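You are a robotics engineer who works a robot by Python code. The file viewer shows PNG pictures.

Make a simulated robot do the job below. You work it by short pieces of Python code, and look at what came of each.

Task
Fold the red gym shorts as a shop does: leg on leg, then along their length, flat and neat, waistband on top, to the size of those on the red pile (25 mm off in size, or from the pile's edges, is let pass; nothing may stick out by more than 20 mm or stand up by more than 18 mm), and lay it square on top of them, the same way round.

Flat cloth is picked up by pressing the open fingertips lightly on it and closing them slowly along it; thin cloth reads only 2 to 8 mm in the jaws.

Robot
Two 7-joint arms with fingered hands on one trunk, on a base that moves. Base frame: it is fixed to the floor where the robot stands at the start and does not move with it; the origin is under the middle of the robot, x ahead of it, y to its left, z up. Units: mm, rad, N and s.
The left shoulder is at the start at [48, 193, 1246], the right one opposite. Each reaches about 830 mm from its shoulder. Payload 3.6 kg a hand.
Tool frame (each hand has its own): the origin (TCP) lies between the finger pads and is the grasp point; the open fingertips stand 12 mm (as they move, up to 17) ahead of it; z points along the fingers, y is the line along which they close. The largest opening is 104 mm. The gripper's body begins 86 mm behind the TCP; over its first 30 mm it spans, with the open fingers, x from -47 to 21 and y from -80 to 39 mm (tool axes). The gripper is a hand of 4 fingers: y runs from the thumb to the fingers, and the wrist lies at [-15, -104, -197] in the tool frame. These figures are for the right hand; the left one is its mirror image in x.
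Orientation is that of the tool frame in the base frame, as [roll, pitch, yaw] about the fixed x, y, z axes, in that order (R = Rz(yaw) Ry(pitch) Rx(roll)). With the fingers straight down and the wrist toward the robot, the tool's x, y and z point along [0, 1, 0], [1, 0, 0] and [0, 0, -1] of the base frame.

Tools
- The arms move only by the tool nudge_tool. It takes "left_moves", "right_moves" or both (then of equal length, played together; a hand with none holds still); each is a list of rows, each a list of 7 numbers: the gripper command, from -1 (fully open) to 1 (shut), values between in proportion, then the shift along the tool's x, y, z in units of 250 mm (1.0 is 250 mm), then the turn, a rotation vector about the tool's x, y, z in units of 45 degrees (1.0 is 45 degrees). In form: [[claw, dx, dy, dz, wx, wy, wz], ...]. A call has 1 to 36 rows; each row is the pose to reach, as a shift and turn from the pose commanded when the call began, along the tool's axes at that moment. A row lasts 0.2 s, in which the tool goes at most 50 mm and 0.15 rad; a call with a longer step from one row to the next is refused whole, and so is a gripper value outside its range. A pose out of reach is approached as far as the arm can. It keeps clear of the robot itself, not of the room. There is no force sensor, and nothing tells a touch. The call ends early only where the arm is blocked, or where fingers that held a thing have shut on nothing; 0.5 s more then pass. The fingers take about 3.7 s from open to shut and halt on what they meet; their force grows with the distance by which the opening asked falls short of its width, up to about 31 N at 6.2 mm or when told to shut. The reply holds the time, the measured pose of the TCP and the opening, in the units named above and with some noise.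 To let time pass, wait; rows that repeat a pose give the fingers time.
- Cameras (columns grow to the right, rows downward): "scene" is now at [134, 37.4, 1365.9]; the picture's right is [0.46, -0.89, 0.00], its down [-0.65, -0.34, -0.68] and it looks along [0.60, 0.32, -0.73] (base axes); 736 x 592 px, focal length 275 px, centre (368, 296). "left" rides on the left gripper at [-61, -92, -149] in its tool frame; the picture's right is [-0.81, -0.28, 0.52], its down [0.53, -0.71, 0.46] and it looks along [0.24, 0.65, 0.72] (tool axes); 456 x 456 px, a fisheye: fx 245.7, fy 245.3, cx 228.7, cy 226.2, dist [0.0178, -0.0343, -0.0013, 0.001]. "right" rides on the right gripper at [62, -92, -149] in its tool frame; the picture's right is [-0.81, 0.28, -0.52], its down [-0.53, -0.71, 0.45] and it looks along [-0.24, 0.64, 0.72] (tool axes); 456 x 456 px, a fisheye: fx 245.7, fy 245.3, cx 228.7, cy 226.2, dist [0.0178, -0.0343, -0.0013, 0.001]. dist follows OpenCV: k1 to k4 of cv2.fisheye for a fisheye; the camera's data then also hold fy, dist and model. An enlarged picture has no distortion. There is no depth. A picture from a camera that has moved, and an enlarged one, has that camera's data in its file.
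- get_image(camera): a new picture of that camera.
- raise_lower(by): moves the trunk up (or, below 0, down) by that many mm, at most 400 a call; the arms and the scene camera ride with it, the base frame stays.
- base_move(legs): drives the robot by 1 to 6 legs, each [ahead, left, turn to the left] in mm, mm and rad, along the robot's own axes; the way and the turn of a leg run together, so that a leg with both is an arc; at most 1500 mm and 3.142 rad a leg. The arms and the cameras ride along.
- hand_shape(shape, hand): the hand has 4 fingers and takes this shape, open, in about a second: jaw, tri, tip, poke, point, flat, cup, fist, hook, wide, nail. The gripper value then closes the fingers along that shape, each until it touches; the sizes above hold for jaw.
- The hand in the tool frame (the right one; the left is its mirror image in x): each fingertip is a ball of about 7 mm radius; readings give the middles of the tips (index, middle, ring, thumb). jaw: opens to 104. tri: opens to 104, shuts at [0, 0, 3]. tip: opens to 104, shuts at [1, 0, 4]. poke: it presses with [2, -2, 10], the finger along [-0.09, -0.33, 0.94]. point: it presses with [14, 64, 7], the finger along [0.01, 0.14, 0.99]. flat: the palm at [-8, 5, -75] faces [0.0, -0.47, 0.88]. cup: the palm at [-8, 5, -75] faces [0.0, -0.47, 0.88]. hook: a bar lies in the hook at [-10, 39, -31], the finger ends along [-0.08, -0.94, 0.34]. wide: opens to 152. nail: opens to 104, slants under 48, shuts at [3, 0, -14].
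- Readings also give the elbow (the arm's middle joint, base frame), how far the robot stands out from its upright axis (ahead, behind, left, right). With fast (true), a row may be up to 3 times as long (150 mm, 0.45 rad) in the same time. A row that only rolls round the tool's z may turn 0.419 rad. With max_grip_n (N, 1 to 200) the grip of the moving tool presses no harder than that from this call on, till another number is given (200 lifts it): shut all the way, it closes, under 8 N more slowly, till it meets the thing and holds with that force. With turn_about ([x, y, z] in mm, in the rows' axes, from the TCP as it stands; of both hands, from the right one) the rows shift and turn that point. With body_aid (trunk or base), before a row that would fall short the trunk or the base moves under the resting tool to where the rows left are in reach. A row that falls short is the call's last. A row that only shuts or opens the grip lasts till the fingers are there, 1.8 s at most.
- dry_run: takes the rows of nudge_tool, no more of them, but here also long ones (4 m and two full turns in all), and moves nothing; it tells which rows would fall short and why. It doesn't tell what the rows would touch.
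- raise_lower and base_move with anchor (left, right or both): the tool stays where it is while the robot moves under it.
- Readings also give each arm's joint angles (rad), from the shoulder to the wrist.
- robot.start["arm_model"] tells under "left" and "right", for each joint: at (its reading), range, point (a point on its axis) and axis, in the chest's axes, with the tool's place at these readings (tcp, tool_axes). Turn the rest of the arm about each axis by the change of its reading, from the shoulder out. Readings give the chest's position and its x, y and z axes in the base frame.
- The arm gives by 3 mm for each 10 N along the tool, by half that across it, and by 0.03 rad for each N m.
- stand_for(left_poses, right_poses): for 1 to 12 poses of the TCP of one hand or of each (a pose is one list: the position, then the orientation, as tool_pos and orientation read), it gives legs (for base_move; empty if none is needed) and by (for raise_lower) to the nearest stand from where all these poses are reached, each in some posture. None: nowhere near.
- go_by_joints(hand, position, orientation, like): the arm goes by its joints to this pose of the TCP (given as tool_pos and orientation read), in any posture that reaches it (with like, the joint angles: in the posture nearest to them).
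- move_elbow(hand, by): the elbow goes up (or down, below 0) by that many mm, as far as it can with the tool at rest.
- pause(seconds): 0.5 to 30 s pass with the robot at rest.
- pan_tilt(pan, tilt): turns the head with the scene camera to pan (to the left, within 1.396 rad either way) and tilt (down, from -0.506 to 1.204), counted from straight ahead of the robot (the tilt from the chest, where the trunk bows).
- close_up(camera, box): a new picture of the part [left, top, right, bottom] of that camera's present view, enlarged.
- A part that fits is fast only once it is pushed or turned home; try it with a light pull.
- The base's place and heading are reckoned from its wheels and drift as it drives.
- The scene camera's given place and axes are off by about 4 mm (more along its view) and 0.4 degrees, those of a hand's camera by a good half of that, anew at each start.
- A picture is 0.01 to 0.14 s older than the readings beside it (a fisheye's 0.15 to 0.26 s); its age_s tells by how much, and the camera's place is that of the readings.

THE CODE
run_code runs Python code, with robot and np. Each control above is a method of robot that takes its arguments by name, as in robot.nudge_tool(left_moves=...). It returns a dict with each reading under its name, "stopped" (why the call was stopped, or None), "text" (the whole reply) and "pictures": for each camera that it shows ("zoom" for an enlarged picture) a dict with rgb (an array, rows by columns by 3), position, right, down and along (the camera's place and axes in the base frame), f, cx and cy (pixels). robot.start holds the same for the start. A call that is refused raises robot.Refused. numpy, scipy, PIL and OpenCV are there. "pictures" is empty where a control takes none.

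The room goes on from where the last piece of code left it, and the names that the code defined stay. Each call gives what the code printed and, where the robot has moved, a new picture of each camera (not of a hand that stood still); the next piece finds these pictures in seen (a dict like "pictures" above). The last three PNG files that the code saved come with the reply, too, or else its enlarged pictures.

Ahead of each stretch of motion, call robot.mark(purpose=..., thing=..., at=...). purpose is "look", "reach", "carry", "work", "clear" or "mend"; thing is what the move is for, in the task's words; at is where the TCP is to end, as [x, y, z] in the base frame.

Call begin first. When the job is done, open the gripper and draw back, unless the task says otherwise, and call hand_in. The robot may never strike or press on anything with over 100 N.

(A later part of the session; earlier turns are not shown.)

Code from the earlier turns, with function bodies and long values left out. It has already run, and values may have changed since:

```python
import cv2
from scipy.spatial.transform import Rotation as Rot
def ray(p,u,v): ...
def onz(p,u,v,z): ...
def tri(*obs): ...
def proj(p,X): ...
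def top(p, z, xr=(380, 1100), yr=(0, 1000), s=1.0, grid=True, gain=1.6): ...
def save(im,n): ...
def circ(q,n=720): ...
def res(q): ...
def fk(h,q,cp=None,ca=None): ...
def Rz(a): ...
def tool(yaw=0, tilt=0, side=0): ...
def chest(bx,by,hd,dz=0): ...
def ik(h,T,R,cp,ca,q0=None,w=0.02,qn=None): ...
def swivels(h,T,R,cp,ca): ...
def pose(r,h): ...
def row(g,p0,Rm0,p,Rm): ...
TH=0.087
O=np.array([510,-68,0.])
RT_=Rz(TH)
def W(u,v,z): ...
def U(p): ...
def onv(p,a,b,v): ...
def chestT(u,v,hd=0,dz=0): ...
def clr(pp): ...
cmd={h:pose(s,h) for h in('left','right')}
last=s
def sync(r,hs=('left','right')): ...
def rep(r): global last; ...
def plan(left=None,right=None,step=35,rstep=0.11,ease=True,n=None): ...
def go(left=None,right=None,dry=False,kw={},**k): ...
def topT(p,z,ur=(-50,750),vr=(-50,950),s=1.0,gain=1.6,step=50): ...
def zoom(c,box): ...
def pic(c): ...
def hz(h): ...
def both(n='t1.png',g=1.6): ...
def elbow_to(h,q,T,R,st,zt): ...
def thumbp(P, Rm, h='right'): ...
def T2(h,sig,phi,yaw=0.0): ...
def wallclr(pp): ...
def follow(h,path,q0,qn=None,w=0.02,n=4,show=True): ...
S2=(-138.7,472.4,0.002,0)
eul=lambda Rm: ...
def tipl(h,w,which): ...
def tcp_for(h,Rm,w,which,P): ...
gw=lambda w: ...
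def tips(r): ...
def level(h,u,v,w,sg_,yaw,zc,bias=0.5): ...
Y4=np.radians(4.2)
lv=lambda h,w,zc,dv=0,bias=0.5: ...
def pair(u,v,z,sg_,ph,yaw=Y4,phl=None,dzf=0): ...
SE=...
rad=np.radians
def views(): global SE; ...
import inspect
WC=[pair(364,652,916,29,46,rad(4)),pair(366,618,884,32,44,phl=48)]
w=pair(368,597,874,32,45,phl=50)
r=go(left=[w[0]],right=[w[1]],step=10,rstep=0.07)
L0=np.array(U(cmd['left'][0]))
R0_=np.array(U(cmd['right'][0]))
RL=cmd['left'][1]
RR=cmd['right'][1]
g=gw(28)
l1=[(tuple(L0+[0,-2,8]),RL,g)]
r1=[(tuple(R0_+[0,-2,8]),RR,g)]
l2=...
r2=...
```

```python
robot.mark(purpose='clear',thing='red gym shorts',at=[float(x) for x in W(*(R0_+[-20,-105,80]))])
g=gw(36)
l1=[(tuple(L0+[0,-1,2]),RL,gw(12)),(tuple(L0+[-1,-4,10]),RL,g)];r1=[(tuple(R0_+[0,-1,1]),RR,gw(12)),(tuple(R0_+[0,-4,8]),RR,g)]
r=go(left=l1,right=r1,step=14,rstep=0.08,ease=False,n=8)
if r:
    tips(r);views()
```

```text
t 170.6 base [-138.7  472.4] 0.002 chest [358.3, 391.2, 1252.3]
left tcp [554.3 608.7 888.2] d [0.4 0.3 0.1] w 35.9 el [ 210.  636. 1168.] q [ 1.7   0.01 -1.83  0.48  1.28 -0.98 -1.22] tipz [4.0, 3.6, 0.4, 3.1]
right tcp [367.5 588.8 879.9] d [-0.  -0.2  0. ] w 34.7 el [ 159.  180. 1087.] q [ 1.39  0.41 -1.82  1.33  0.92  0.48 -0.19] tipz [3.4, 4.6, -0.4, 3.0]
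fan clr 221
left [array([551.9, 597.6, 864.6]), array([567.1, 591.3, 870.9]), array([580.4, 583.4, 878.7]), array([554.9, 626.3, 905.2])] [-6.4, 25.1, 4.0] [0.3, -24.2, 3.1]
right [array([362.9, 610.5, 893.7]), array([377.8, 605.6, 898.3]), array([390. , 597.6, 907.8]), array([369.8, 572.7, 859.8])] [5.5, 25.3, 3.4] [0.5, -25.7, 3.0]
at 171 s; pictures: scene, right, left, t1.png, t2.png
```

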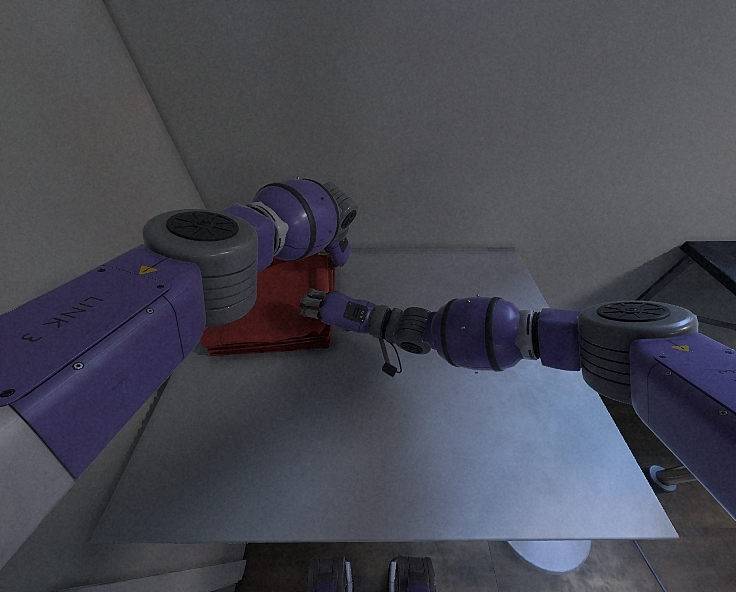

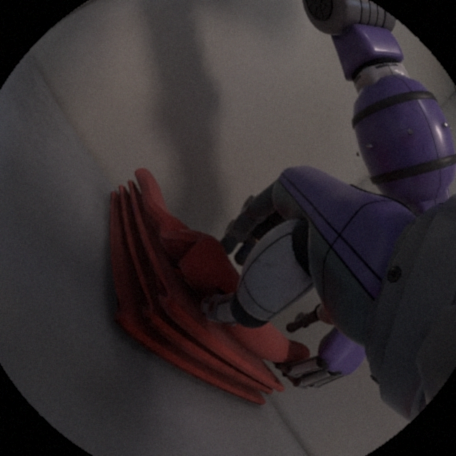

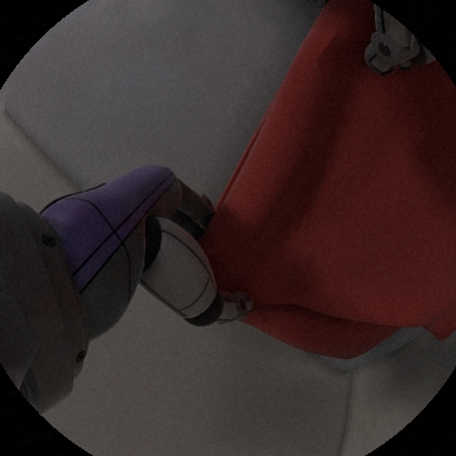

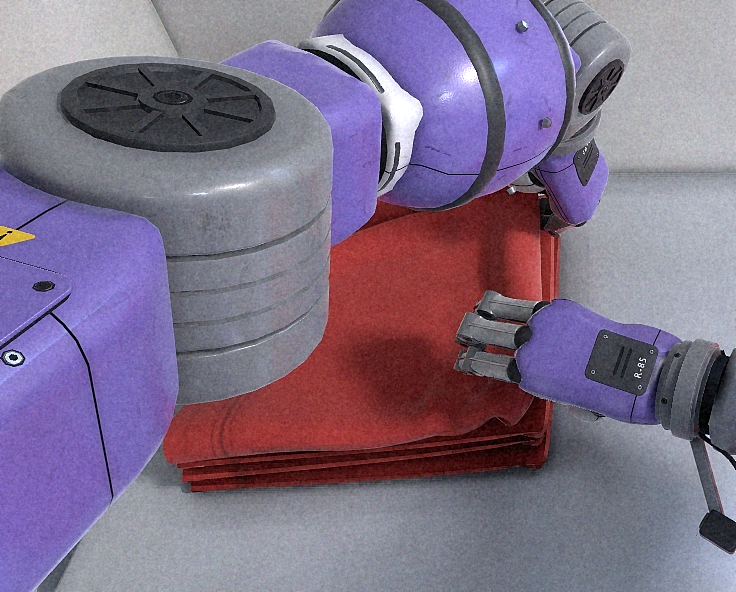

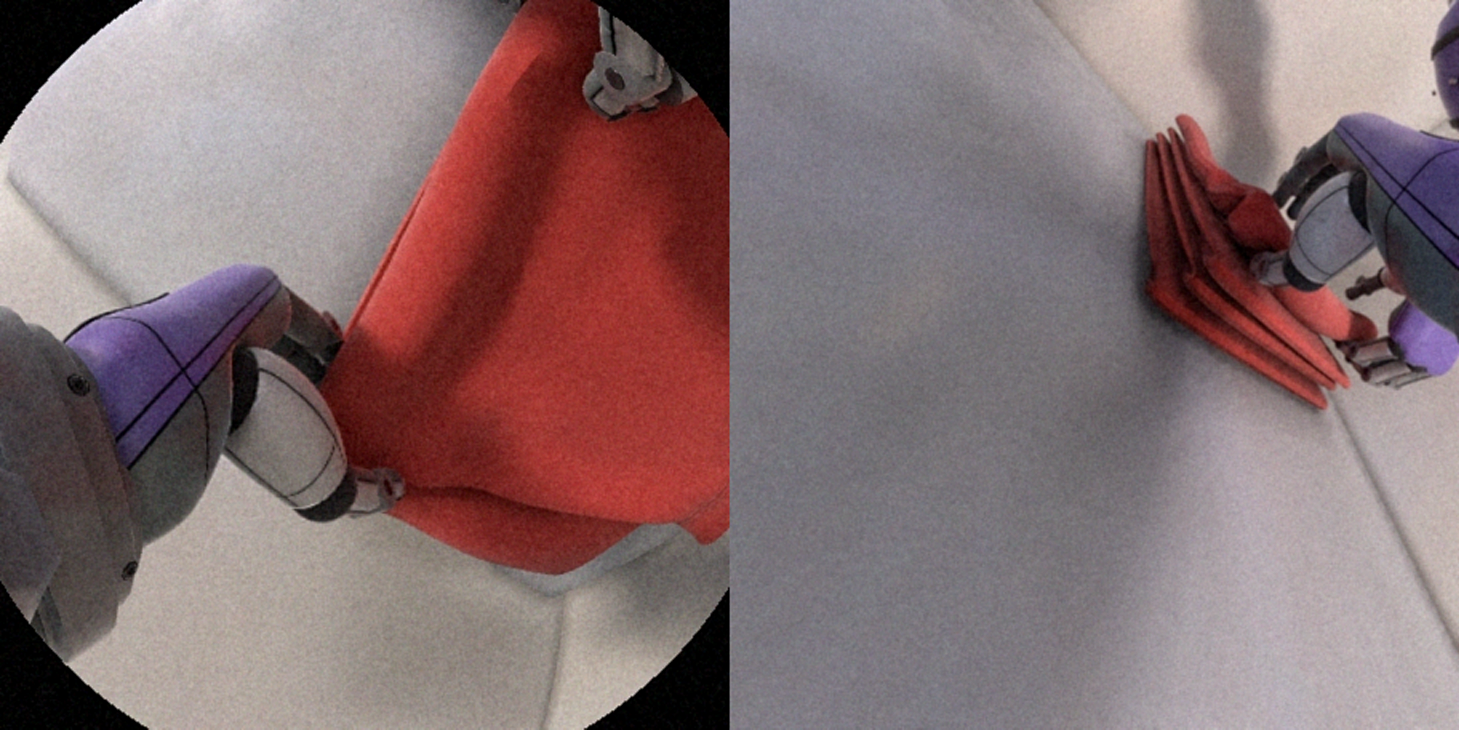

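```python
g=gw(36)
l2=[(tuple(L0+[-6,-36,15]),RL,g),(tuple(L0+[-20,-55,45]),T2('left',32,45,Y4),g),((490,600,990),T2('left',27,36,Y4),g),((430,740,1020),T2('left',20,26,Y4),g)]
r2=[(tuple(R0_+[-2,-32,11]),RR,g),(tuple(R0_+[-8,-52,13]),RR,g),(tuple(R0_+[-18,-72,16]),RR,g),(tuple(R0_+[-26,-86,20]),RR,g)]
follow('left',[(S2,tuple(U(cmd['left'][0])),RL)]+[(S2,a,b) for a,b,c in l2],last['left_joint angles'])
follow('right',[(S2,tuple(U(cmd['right'][0])),RR)]+[(S2,a,b) for a,b,c in r2],last['right_joint angles'])
robot.mark(purpose='clear',thing='red gym shorts',at=[float(x) for x in W(*r2[-1][0])])
r=go(left=l2,right=r2,step=26,rstep=0.09)
if r:
    views();save(topT(SE,858,ur=(250,700),vr=(480,920),s=2,gain=2.4),'t3.png')
```

```text
l (-138.7, 472.4, 0.002, 0) [554. 608. 888.] e 0 el [ 209.  634. 1167.] wr [ 467.  535. 1081.] clr 195 q [ 1.69 -0.01 -1.83  0.45  1.28 -0.98 -1.23] m 0.39
l (-138.7, 472.4, 0.002, 0) [549. 576. 893.] e 0 el [ 206.  610. 1168.] wr [ 462.  503. 1086.] clr 201 q [ 1.69 -0.09 -1.83  0.4   1.28 -1.   -1.21] m 0.31
l (-138.7, 472.4, 0.002, 0) [535. 558. 923.] e 0 el [ 217.  659. 1197.] wr [ 447.  501. 1121.] clr 170 q [ 1.79  0.07 -1.82  0.78  1.26 -1.05 -1.  ] m 0.47
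l (-138.7, 472.4, 0.002, 0) [490 600 990] e 0 el [ 204.  765. 1243.] wr [ 416.  572. 1199.] clr 64 q [ 1.93  0.42 -1.74  1.27  1.35 -1.14 -0.86] m 0.82
l (-138.7, 472.4, 0.002, 0) [ 430  740 1020] e 0 el [ 125.  890. 1251.] wr [ 376.  746. 1237.] clr -61 q [ 1.96  0.89 -1.65  1.52  1.58 -1.17 -1.06] m 0.84
r (-138.7, 472.4, 0.002, 0) [368. 589. 880.] e 0 el [ 159.  180. 1086.] wr [290. 385. 930.] clr 221 q [ 1.38  0.41 -1.81  1.34  0.92  0.48 -0.2 ] m 0.76
r (-138.7, 472.4, 0.002, 0) [366. 561. 883.] e 0 el [ 154.  158. 1095.] wr [288. 357. 933.] clr 200 q [ 1.4   0.49 -1.83  1.39  0.9   0.51 -0.18] m 0.73
r (-138.7, 472.4, 0.002, 0) [360. 541. 885.] e 0 el [ 149.  141. 1100.] wr [282. 337. 935.] clr 184 q [ 1.4   0.55 -1.85  1.44  0.89  0.53 -0.18] m 0.72
r (-138.7, 472.4, 0.002, 0) [350. 521. 888.] e 0 el [ 140.  122. 1106.] wr [272. 317. 938.] clr 165 q [ 1.41  0.62 -1.86  1.5   0.88  0.53 -0.19] m 0.71
r (-138.7, 472.4, 0.002, 0) [342. 507. 892.] e 0 el [ 133.  108. 1111.] wr [264. 303. 942.] clr 153 q [ 1.41  0.67 -1.86  1.55  0.88  0.54 -0.19] m 0.7
STOPPED stopped in row 15 (left hand): the arm was blocked; the commanded pose is now the measured one
t 174.1 base [-138.7  472.4] 0.002 chest [358.7, 390.5, 1252.0]
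left tcp [ 436.6  718.5 1019.2] d [  8.4 -20.9  -0.8] w 35.9 el [ 136.  878. 1229.] q [ 1.84  0.85 -1.48  1.52  1.47 -1.25 -1.02] tipz [4.0, 3.6, 0.4, 3.1]
right tcp [341.9 506.6 891.4] d [ 0.4 -0.4 -0.5] w 34.7 el [ 134.  108. 1111.] q [ 1.42  0.66 -1.87  1.55  0.88  0.54 -0.18] tipz [3.4, 4.6, -0.4, 3.0]
fan clr 152
at 174 s; pictures: scene, right, left, t1.png, t2.png, t3.png
```

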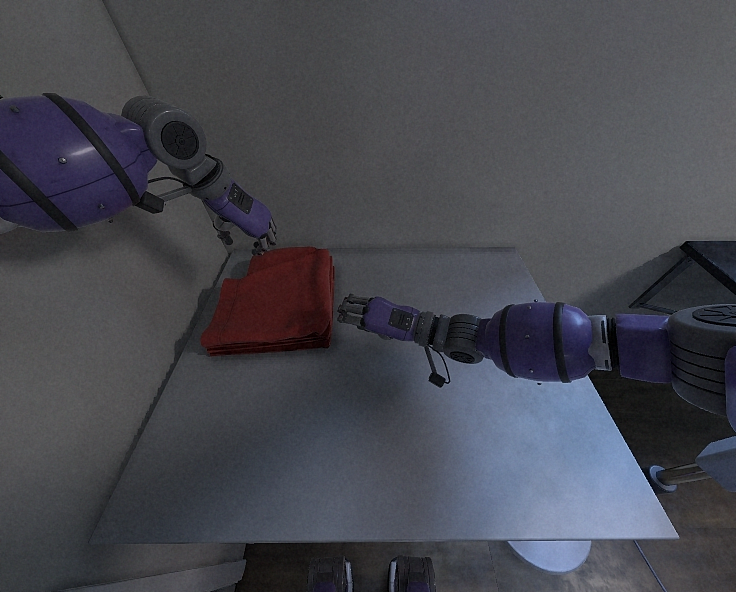

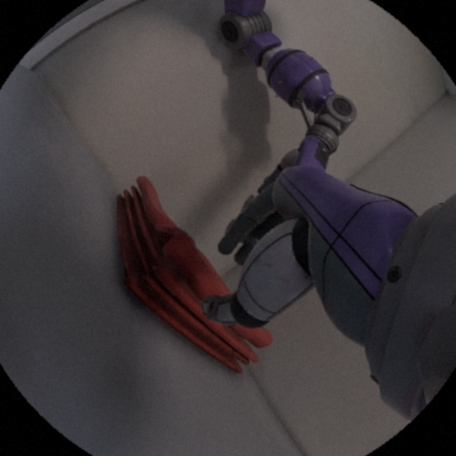

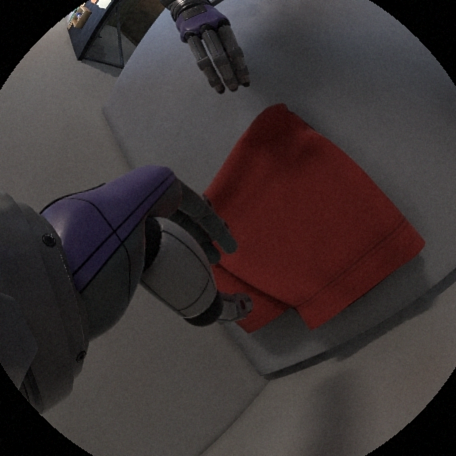

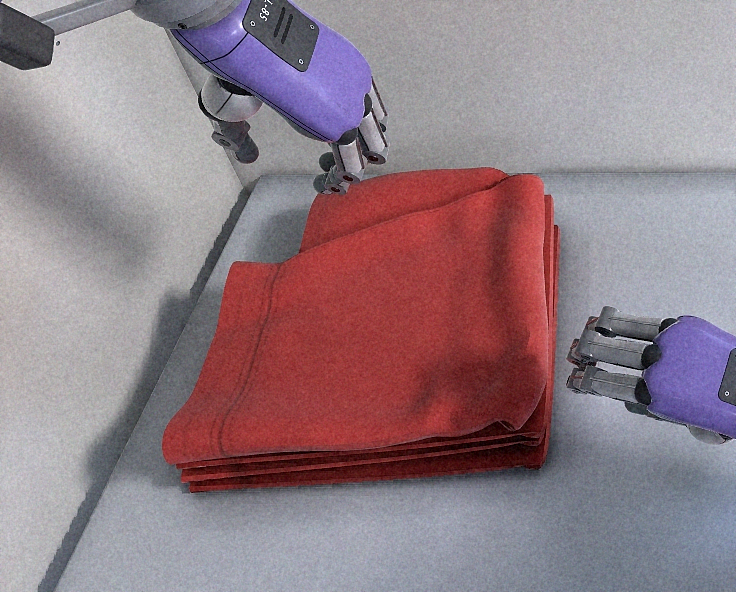

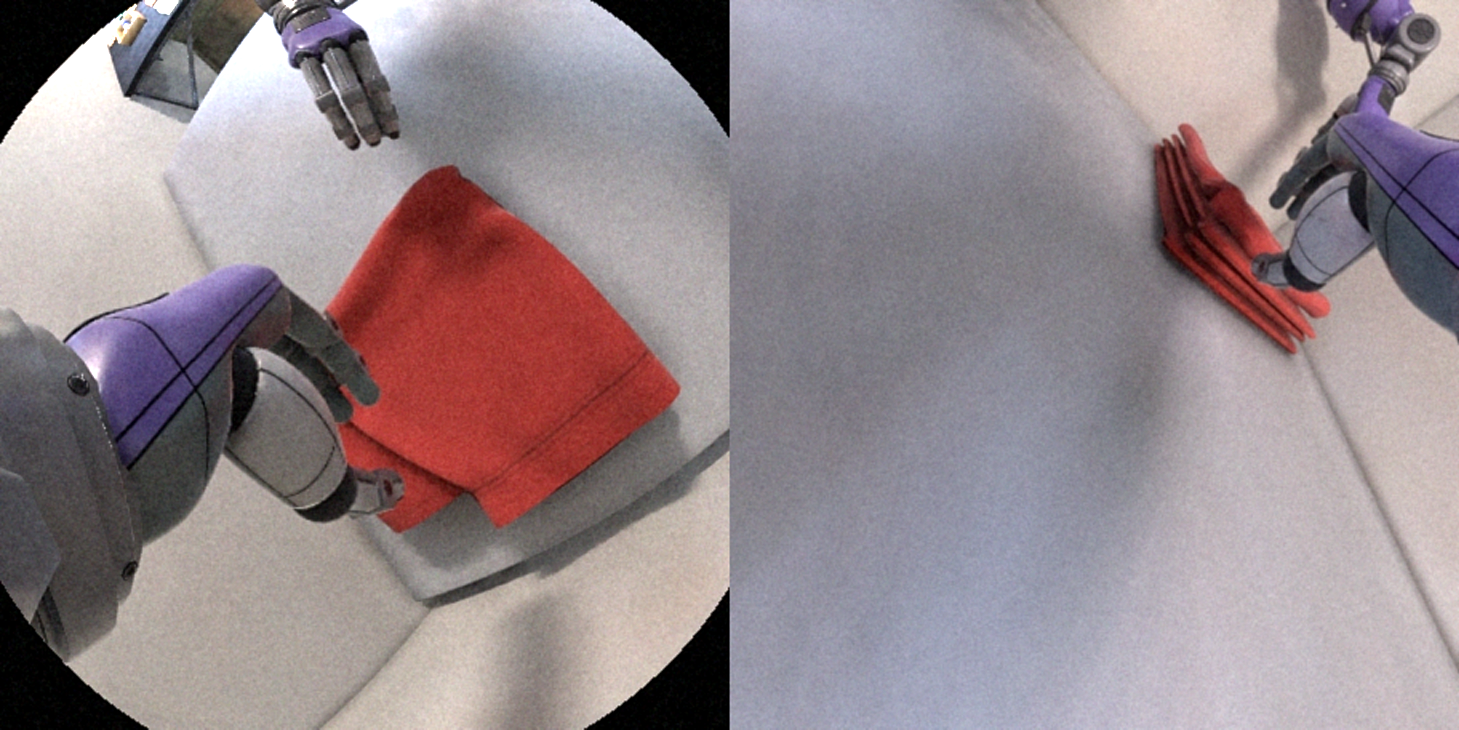

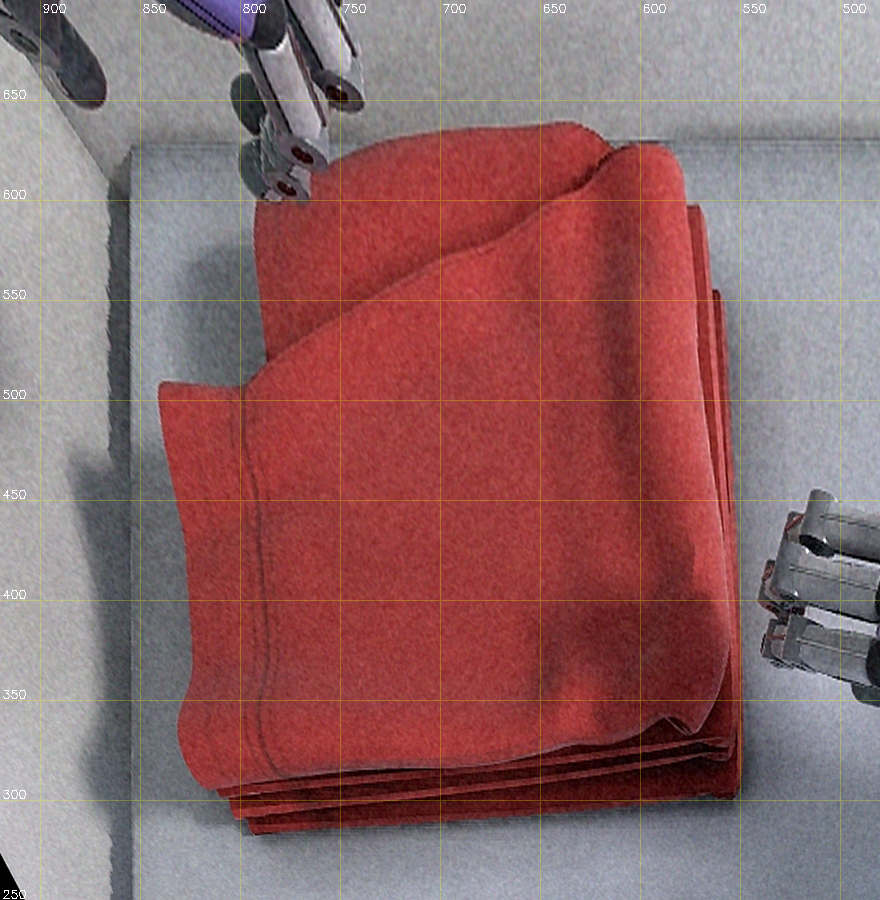

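```python
print(r['text'])
a=zoom('right',[170,0,370,160]);save(np.clip(a['rgb']*2.2,0,255).astype('u1'),'t1.png')
LA=[zoom('left',[190,80,440,340]) for _ in range(4)];RA=[zoom('right',[105,165,295,385]) for _ in range(4)];SA=[zoom('scene',[190,230,350,370]) for _ in range(4)]
def avg(ps):
    p=dict(ps[0]);p['rgb']=np.mean([x['rgb'].astype('f4') for x in ps],0);return p
LA,RA,SA=avg(LA),avg(RA),avg(SA)
save(np.clip(cv2.resize(RA['rgb'],None,fx=2,fy=2,interpolation=cv2.INTER_CUBIC)*2.8,0,255).astype('u1'),'t2.png')
save(topT(LA,860,ur=(250,700),vr=(480,920),s=2,gain=2.4),'t3.png')
print(U(LA['position']),U(RA['position']),U(SA['position']))
```

```text
clock: 174.1
left_tool_pos: [882.5, 685.7, 1019.2]
left_orientation: [-2.646, -0.323, -0.013]
left_grip_width: 35.9
left_shape: jaw
left_fingertips: [[-6.4, 25.1, 4.0], [11.2, 25.1, 3.6], [28.2, 24.8, 0.4], [0.3, -24.2, 3.1]]
left_joint angles: [1.843, 0.85, -1.48, 1.518, 1.471, -1.246, -1.023]
left_elbow: [569.0, 818.0, 1229.0]
right_tool_pos: [806.6, 466.4, 891.4]
right_orientation: [2.277, 0.381, 2.891]
right_grip_width: 34.7
right_shape: jaw
right_fingertips: [[5.5, 25.3, 3.4], [-10.7, 24.3, 4.6], [-27.4, 24.8, -0.4], [0.5, -25.7, 3.0]]
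right_joint angles: [1.424, 0.66, -1.873, 1.55, 0.878, 0.536, -0.183]
right_elbow: [634.0, 51.0, 1111.0]
left joints allow a turn about the tool's z of: [2.269, -2.443]
right joints allow a turn about the tool's z of: [2.967, -2.269]
trunk travel left (down, up): [-471.0, 65.0]
robot x, y, heading: [330.8, 390.6, 0.089]
stands out: [610.0, 260.0, 480.0, 440.0]
chest position: [358.7, 390.5, 1252.0]
chest axes: [[0.9348, 0.0796, -0.3461], [-0.0846, 0.9964, 0.0006], [0.3449, 0.0287, 0.9382]]
head pan, tilt: [0.0, 0.848]
stopped in row 15 (left hand): the arm was blocked; the commanded pose is now the measured one
[ 324.1  739.8 1165.2] [221.2 365.4 893.5] [   2.   469.6 1362.7]
at 174 s; pictures: t1.png, t2.png, t3.png
```

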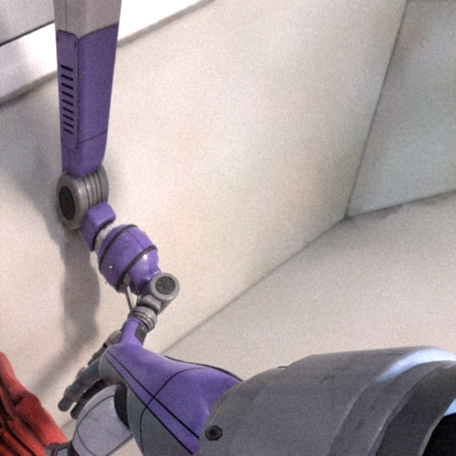

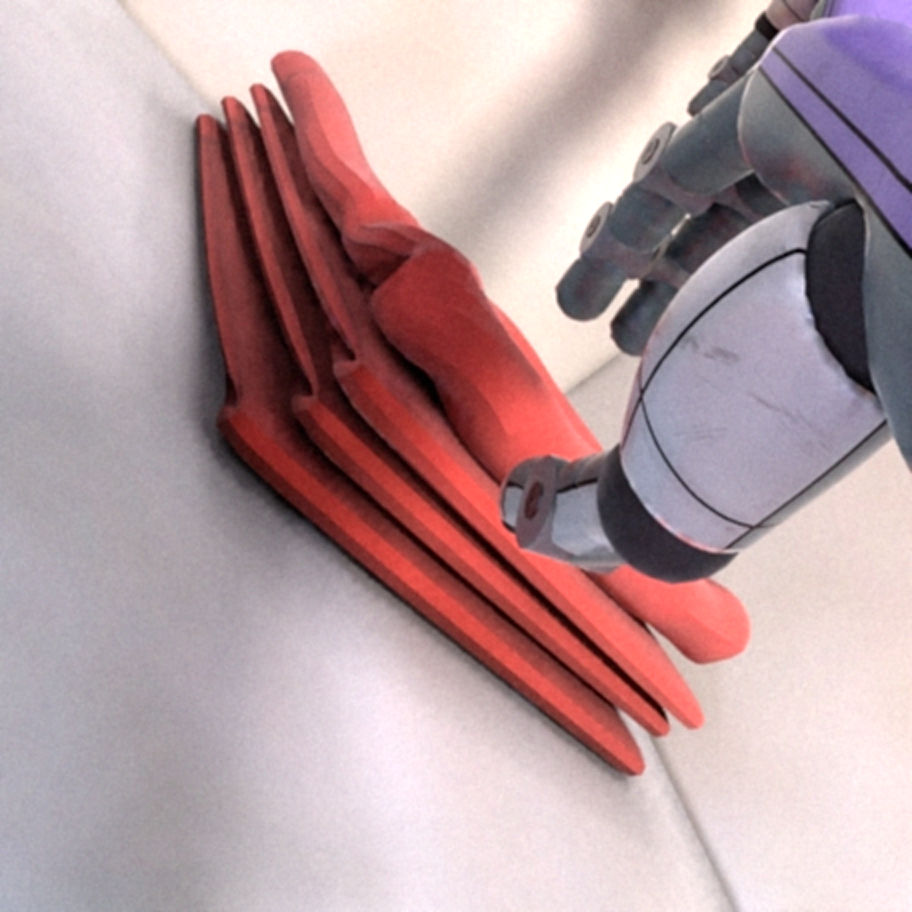

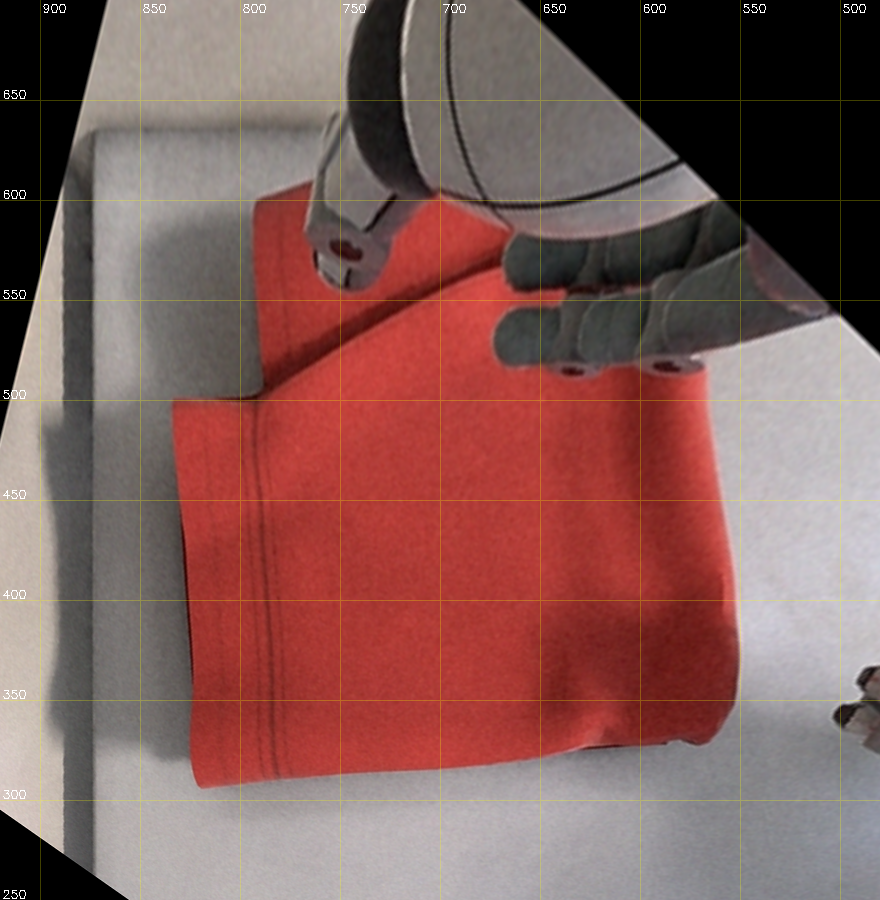

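```python
def sideT(p,A,B,zr=(790,910),s=2.5,gain=2.6,step=10):
    A=np.array(A,float);B=np.array(B,float);L=np.linalg.norm(B-A)
    ts=np.arange(0,L,1/s);zs=np.arange(zr[1],zr[0],-1/s);T,Z=np.meshgrid(ts,zs)
    X=np.concatenate([A+(B-A)/L*T[...,None],Z[...,None]],-1)@RT_.T+O
    a,b=proj(p,X)
    im=cv2.remap(p['rgb'],np.nan_to_num(a,nan=-9).astype('f4'),np.nan_to_num(b,nan=-9).astype('f4'),cv2.INTER_CUBIC)
    im=np.clip(im.astype(float)*gain,0,255).astype('u1').copy();ov=im.copy()
    for z in range(zr[0],zr[1],step):
        r_=int(round((zr[1]-z)*s));cv2.line(ov,(0,r_),(im.shape[1],r_),(255,255,0),1)
        for i_ in(im,ov):cv2.putText(i_,str(z),(2,r_-2),0,0.4,(0,0,0))
    for t in range(0,int(L),50):
        c=int(t*s);P=A+(B-A)/L*t;cv2.line(ov,(c,0),(c,im.shape[0]),(255,255,0),1)
        for i_ in(im,ov):cv2.putText(i_,'%d,%d'%tuple(P),(c+2,12),0,0.4,(0,0,0))
    return cv2.addWeighted(im,0.7,ov,0.3,0)
def vs(ims):
    w=max(i.shape[1] for i in ims);return np.vstack([np.pad(i,((0,4),(0,w-i.shape[1]),(0,0))) for i in ims])
save(vs([sideT(RA,(300,562),(660,588),s=3),sideT(RA,(308,860),(336,520),s=3)]),'t1.png')
save(np.clip(SA['rgb']*2.5,0,255).astype('u1'),'t2.png')
print(O)
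```

```text
[510. -68.   0.]
at 174 s; pictures: t1.png, t2.png
```

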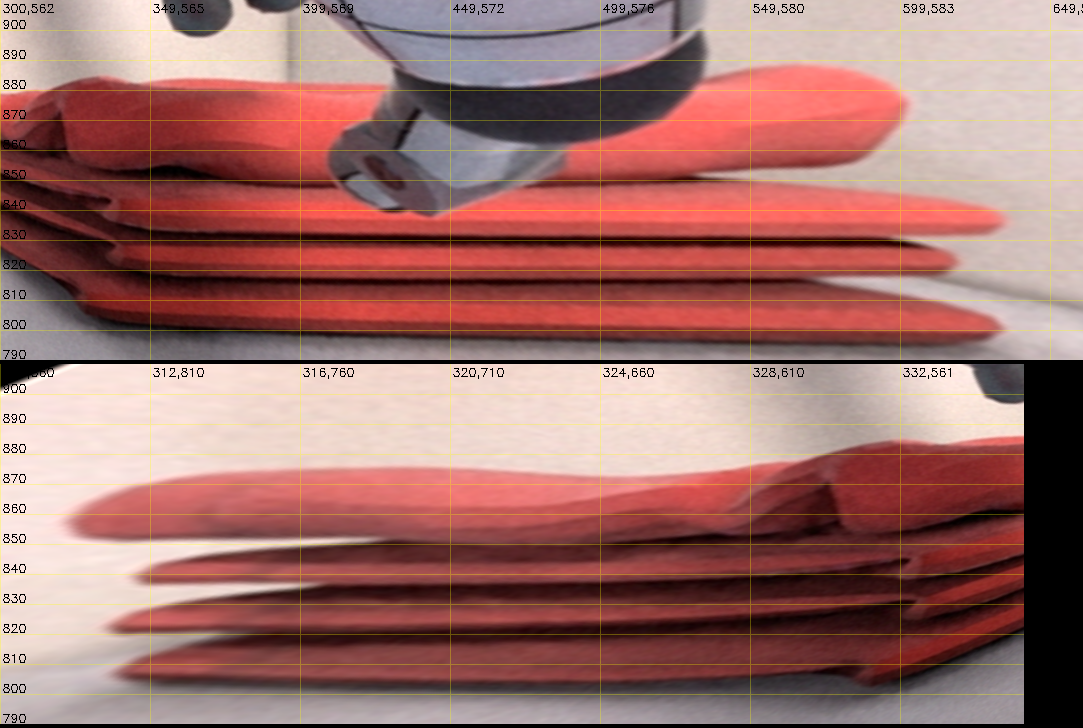

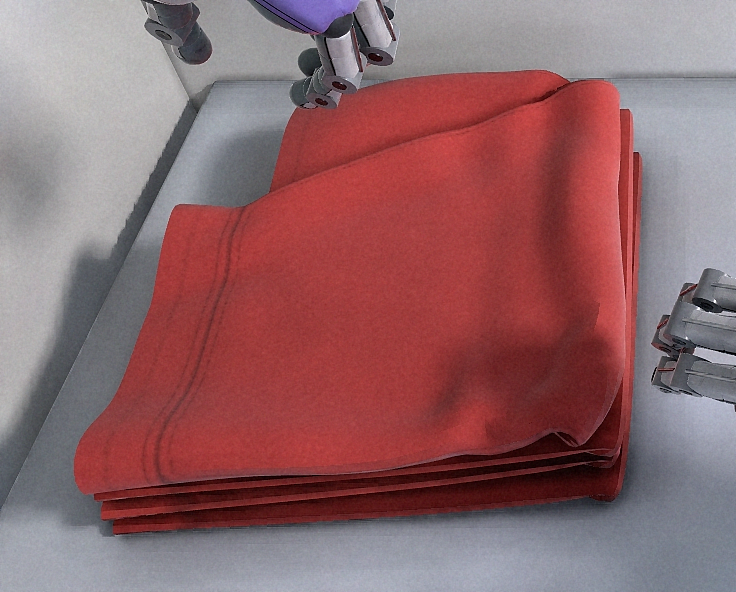

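```python
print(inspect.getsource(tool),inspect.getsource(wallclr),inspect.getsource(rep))
def sl(A,B,a): return A@Rot.from_rotvec(Rot.from_matrix(A.T@B).as_rotvec()*a).as_matrix()
Lc=tuple(U(cmd['left'][0]));RLc=cmd['left'][1];RP=tool(TH+Y4,0.012)
lp=[((480,650,1000),sl(T2('left',25,33,Y4),RP,0.1),gw(40)),((520,610,965),sl(T2('left',25,33,Y4),RP,0.5),gw(48)),((543,590,915),RP,gw(55))]
follow('left',[(S2,Lc,RLc)]+[(S2,a,b) for a,b,c in lp]+[(S2,(545,588,866),RP),(S2,(510,585,866),RP),(S2,(440,580,866),RP),(S2,(380,576,866),RP)],last['left_joint angles'])
go(left=lp,step=26,rstep=0.11,dry=True)
```

```text
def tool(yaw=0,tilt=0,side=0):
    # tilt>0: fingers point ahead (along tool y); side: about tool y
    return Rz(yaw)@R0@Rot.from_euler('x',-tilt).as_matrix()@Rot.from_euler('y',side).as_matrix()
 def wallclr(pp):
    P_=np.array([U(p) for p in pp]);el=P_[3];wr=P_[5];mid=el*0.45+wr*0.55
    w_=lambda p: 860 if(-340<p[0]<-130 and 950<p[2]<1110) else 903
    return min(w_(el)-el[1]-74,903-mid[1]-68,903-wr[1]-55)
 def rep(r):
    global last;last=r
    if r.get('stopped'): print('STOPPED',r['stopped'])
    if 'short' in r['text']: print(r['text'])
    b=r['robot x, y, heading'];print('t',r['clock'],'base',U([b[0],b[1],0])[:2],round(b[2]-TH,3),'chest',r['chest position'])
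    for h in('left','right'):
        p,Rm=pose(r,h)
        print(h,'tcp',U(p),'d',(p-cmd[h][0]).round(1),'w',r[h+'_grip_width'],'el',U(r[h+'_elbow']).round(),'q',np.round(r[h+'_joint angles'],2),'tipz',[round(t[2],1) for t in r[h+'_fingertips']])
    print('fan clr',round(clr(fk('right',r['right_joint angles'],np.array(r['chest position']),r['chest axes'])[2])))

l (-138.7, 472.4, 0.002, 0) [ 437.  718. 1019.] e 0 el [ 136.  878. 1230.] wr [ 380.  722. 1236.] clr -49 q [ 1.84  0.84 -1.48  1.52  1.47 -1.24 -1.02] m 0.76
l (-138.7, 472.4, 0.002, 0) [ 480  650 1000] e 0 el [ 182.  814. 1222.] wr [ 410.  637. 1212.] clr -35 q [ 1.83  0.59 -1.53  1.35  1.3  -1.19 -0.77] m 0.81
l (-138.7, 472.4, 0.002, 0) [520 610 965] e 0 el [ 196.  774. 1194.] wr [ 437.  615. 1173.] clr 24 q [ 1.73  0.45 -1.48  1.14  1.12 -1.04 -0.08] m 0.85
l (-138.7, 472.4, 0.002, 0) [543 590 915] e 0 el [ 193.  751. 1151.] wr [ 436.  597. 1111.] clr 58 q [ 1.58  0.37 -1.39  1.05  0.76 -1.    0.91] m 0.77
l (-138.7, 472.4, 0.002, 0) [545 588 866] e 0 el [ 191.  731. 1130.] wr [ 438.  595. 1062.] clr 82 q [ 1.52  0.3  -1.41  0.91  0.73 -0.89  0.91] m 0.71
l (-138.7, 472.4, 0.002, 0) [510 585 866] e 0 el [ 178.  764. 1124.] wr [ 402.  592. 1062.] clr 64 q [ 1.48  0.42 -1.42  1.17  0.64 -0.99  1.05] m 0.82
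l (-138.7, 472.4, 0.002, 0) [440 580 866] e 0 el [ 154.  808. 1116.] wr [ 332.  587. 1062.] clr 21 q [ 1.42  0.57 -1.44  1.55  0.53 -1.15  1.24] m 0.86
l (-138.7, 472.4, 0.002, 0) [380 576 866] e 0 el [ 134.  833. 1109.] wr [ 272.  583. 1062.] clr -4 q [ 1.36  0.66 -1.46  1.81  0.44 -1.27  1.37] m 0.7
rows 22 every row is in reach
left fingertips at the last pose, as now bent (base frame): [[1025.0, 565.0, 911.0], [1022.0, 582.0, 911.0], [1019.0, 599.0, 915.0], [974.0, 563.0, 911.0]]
at 174 s; pictures: scene
```

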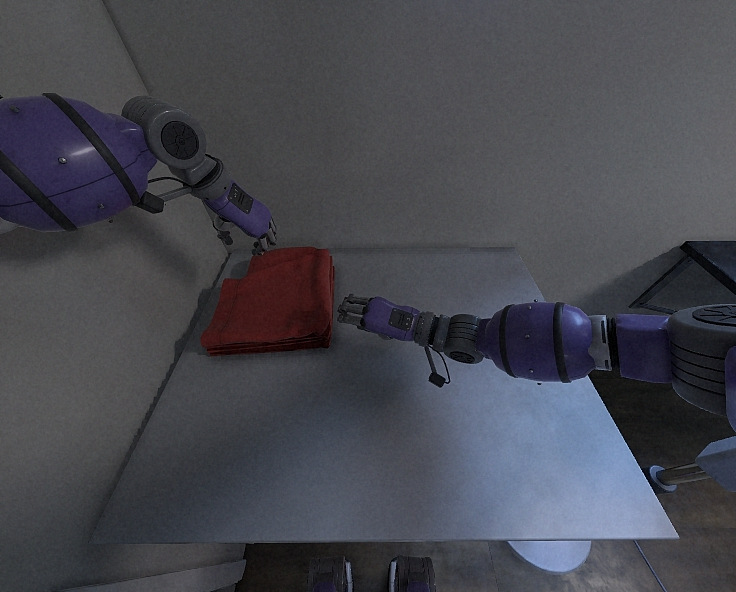

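```python
robot.mark(purpose='reach',thing='fold of the red gym shorts, to press it flat',at=[float(x) for x in W(*lp[-1][0])])
r=go(left=lp,step=26,rstep=0.11)
if r:
    tips(r)
    LB=avg([zoom('left',[170,100,456,386]) for _ in range(3)])
    save(topT(LB,865,ur=(250,700),vr=(480,920),s=2,gain=2.4),'t1.png')
    RB=avg([zoom('right',[105,165,295,385]) for _ in range(3)])
    save(sideT(RB,(300,562),(660,588),zr=(790,950),s=3),'t2.png')
```

```text
t 178.9 base [-138.7  472.4] 0.002 chest [358.5, 391.2, 1251.7]
left tcp [542.6 590.7 914.6] d [-0.5  0.7 -0.4] w 53.6 el [ 194.  751. 1150.] q [ 1.59  0.38 -1.39  1.05  0.77 -1.01  0.91] tipz [3.8, 4.2, 0.1, 3.2]
right tcp [341.7 507.2 891.5] d [-0.3  0.6  0.1] w 34.7 el [ 134.  108. 1111.] q [ 1.42  0.66 -1.87  1.55  0.88  0.53 -0.18] tipz [3.4, 4.6, -0.4, 3.0]
fan clr 153
left [array([576.4, 587. , 911.1]), array([576.8, 604.5, 910.7]), array([575.7, 621.6, 914.9]), array([508.1, 589. , 911.1])] [-6.1, 33.4, 3.8] [0.7, -34.5, 3.2]
right [array([337.2, 529. , 905.3]), array([352. , 524. , 909.9]), array([364.2, 516.1, 919.4]), array([344. , 491.2, 871.4])] [5.5, 25.3, 3.4] [0.5, -25.7, 3.0]
at 179 s; pictures: scene, left, t1.png, t2.png
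```

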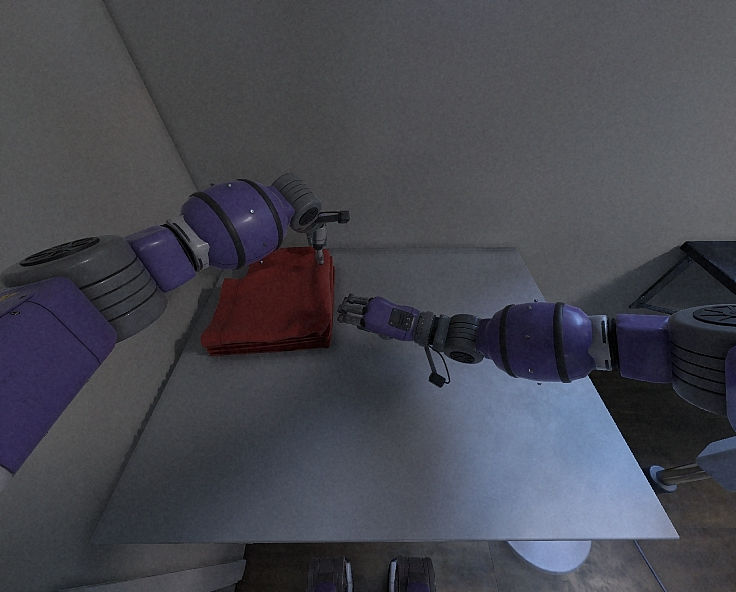

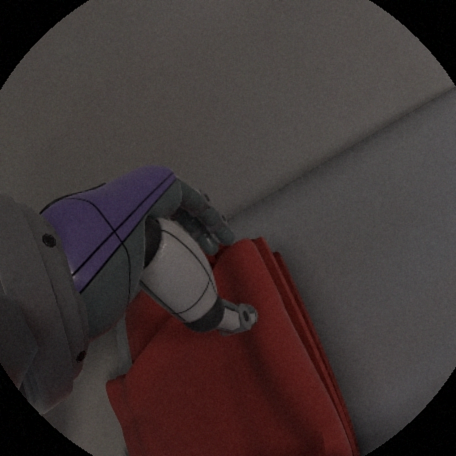

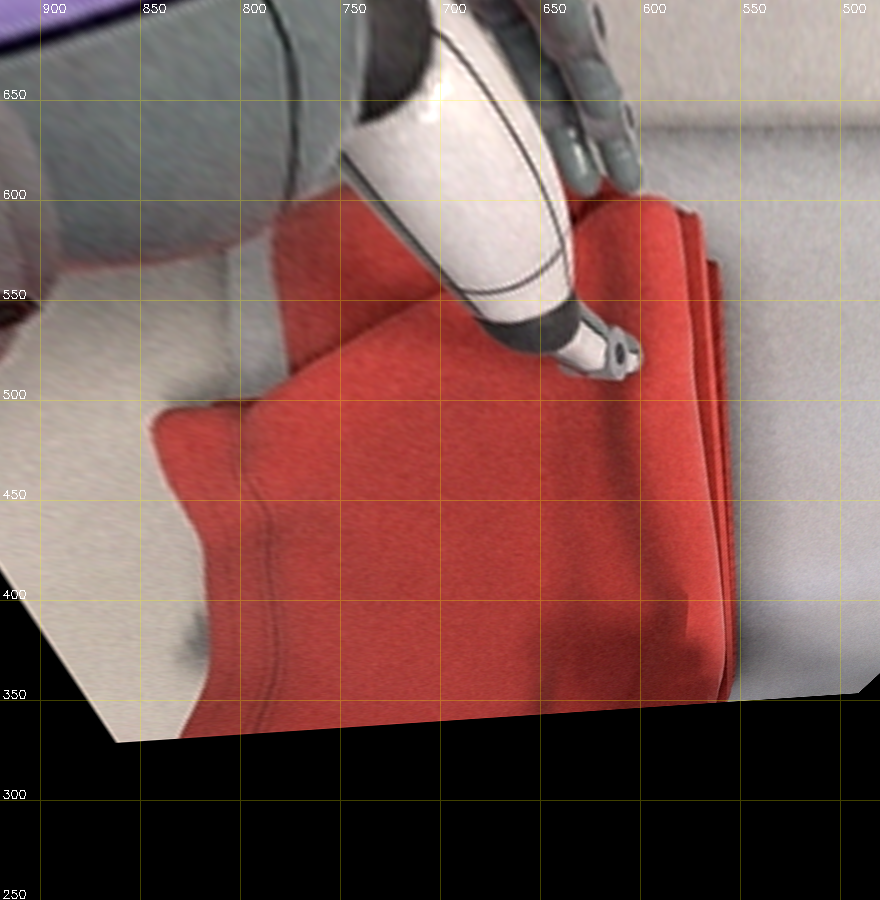

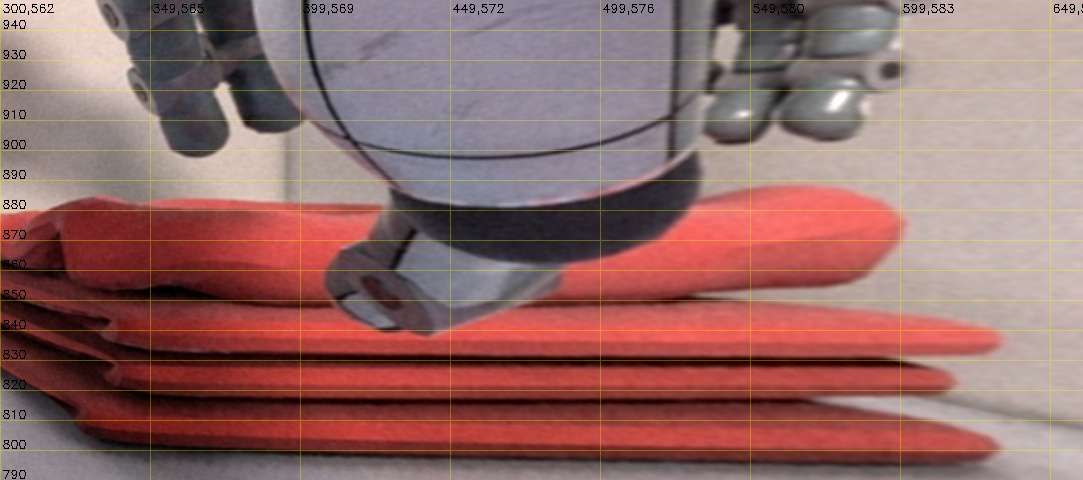

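```python
robot.mark(purpose='work',thing='fold of the red gym shorts: press flat',at=[float(x) for x in W(545,589,866)])
r=go(left=[((544,590,885),RP,gw(55)),((545,589,866),RP,gw(55))],step=10)
def chk(n=3):
    global LB,RB
    LB=avg([zoom('left',[170,120,390,340]) for _ in range(n)])
    save(np.clip(cv2.resize(LB['rgb'],None,fx=1.6,fy=1.6,interpolation=cv2.INTER_CUBIC)*2.5,0,255).astype('u1'),'t1.png')
    RB=avg([zoom('right',[105,165,295,385]) for _ in range(n)])
    save(sideT(RB,(300,562),(660,588),zr=(790,930),s=3),'t2.png')
if r:
    tips(r);chk()
```

```text
t 180.6 base [-138.7  472.4] 0.002 chest [358.0, 390.9, 1251.7]
left tcp [544.  588.9 868.6] d [-1.  -0.2  2.6] w 55.7 el [ 192.  734. 1132.] q [ 1.53  0.32 -1.43  0.93  0.74 -0.9   0.91] tipz [3.8, 2.9, 0.1, 3.2]
right tcp [341.3 507.  891.6] d [-0.6  0.3  0.2] w 34.7 el [ 134.  108. 1111.] q [ 1.42  0.66 -1.87  1.55  0.88  0.54 -0.18] tipz [3.4, 4.6, -0.4, 3.0]
fan clr 153
left [array([577.8, 585.1, 865.1]), array([576.9, 601.2, 866.1]), array([577.2, 619.7, 869. ]), array([509.6, 587.2, 865. ])] [-6.1, 33.4, 3.8] [0.7, -34.5, 3.2]
right [array([336.8, 528.7, 905.4]), array([351.6, 523.8, 910. ]), array([363.8, 515.8, 919.6]), array([343.7, 490.9, 871.5])] [5.5, 25.3, 3.4] [0.5, -25.7, 3.0]
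at 181 s; pictures: scene, left, t1.png, t2.png
```

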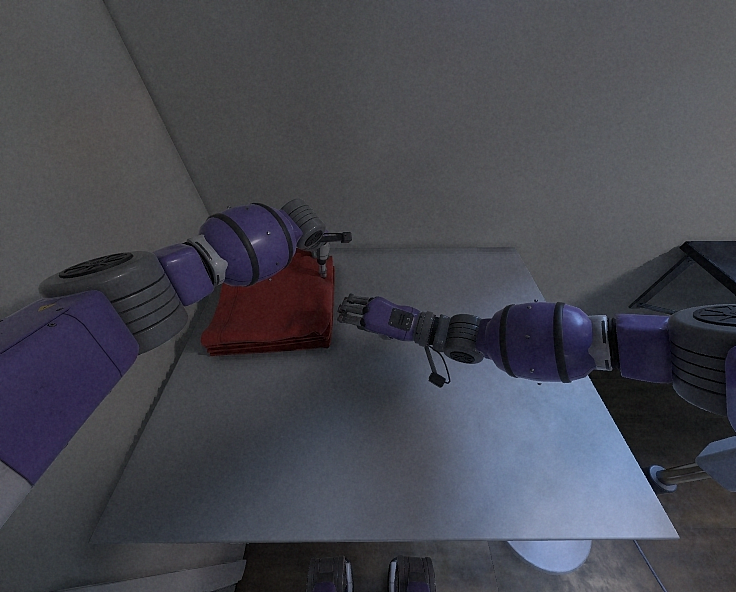

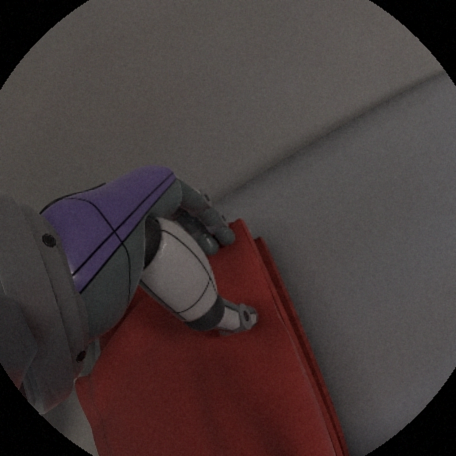

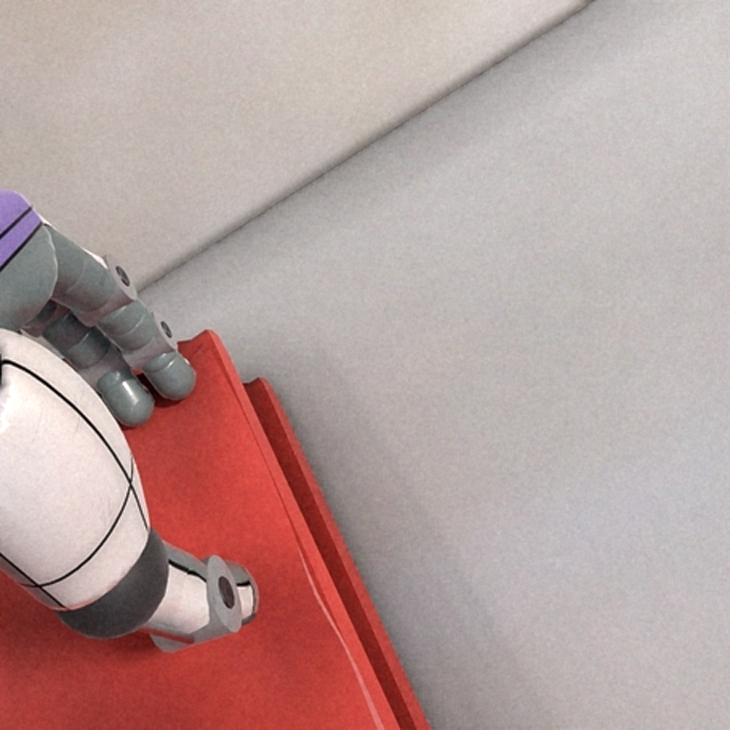

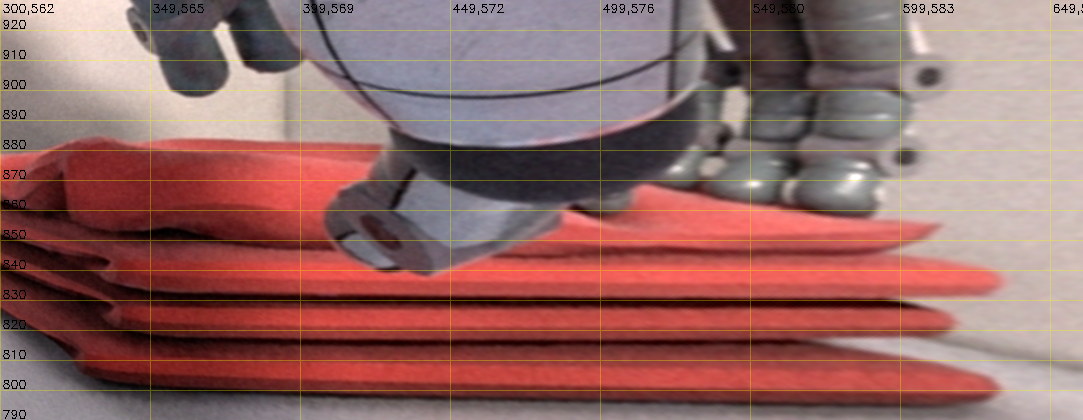

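```python
robot.mark(purpose='work',thing='fold of the red gym shorts: press flat',at=[float(x) for x in W(470,582,902)])
r=go(left=[((543,589,890),RP,gw(55)),((515,586,904),RP,gw(50)),((470,582,902),RP,gw(40))],step=18)
if r:
    chk()
```

```text
t 182.4 base [-138.7  472.4] 0.002 chest [358.5, 391.1, 1251.8]
left tcp [468.6 582.7 901.7] d [-1.5  0.6 -0.3] w 40.7 el [ 168.  801. 1139.] q [ 1.52  0.55 -1.44  1.48  0.64 -1.15  1.16] tipz [3.4, 4.2, 0.6, 3.1]
right tcp [341.8 507.2 891.6] d [-0.2  0.6  0.2] w 34.7 el [ 134.  108. 1111.] q [ 1.42  0.66 -1.87  1.55  0.88  0.54 -0.18] tipz [3.4, 4.6, -0.4, 3.0]
fan clr 153
at 182 s; pictures: scene, left, t1.png, t2.png
```

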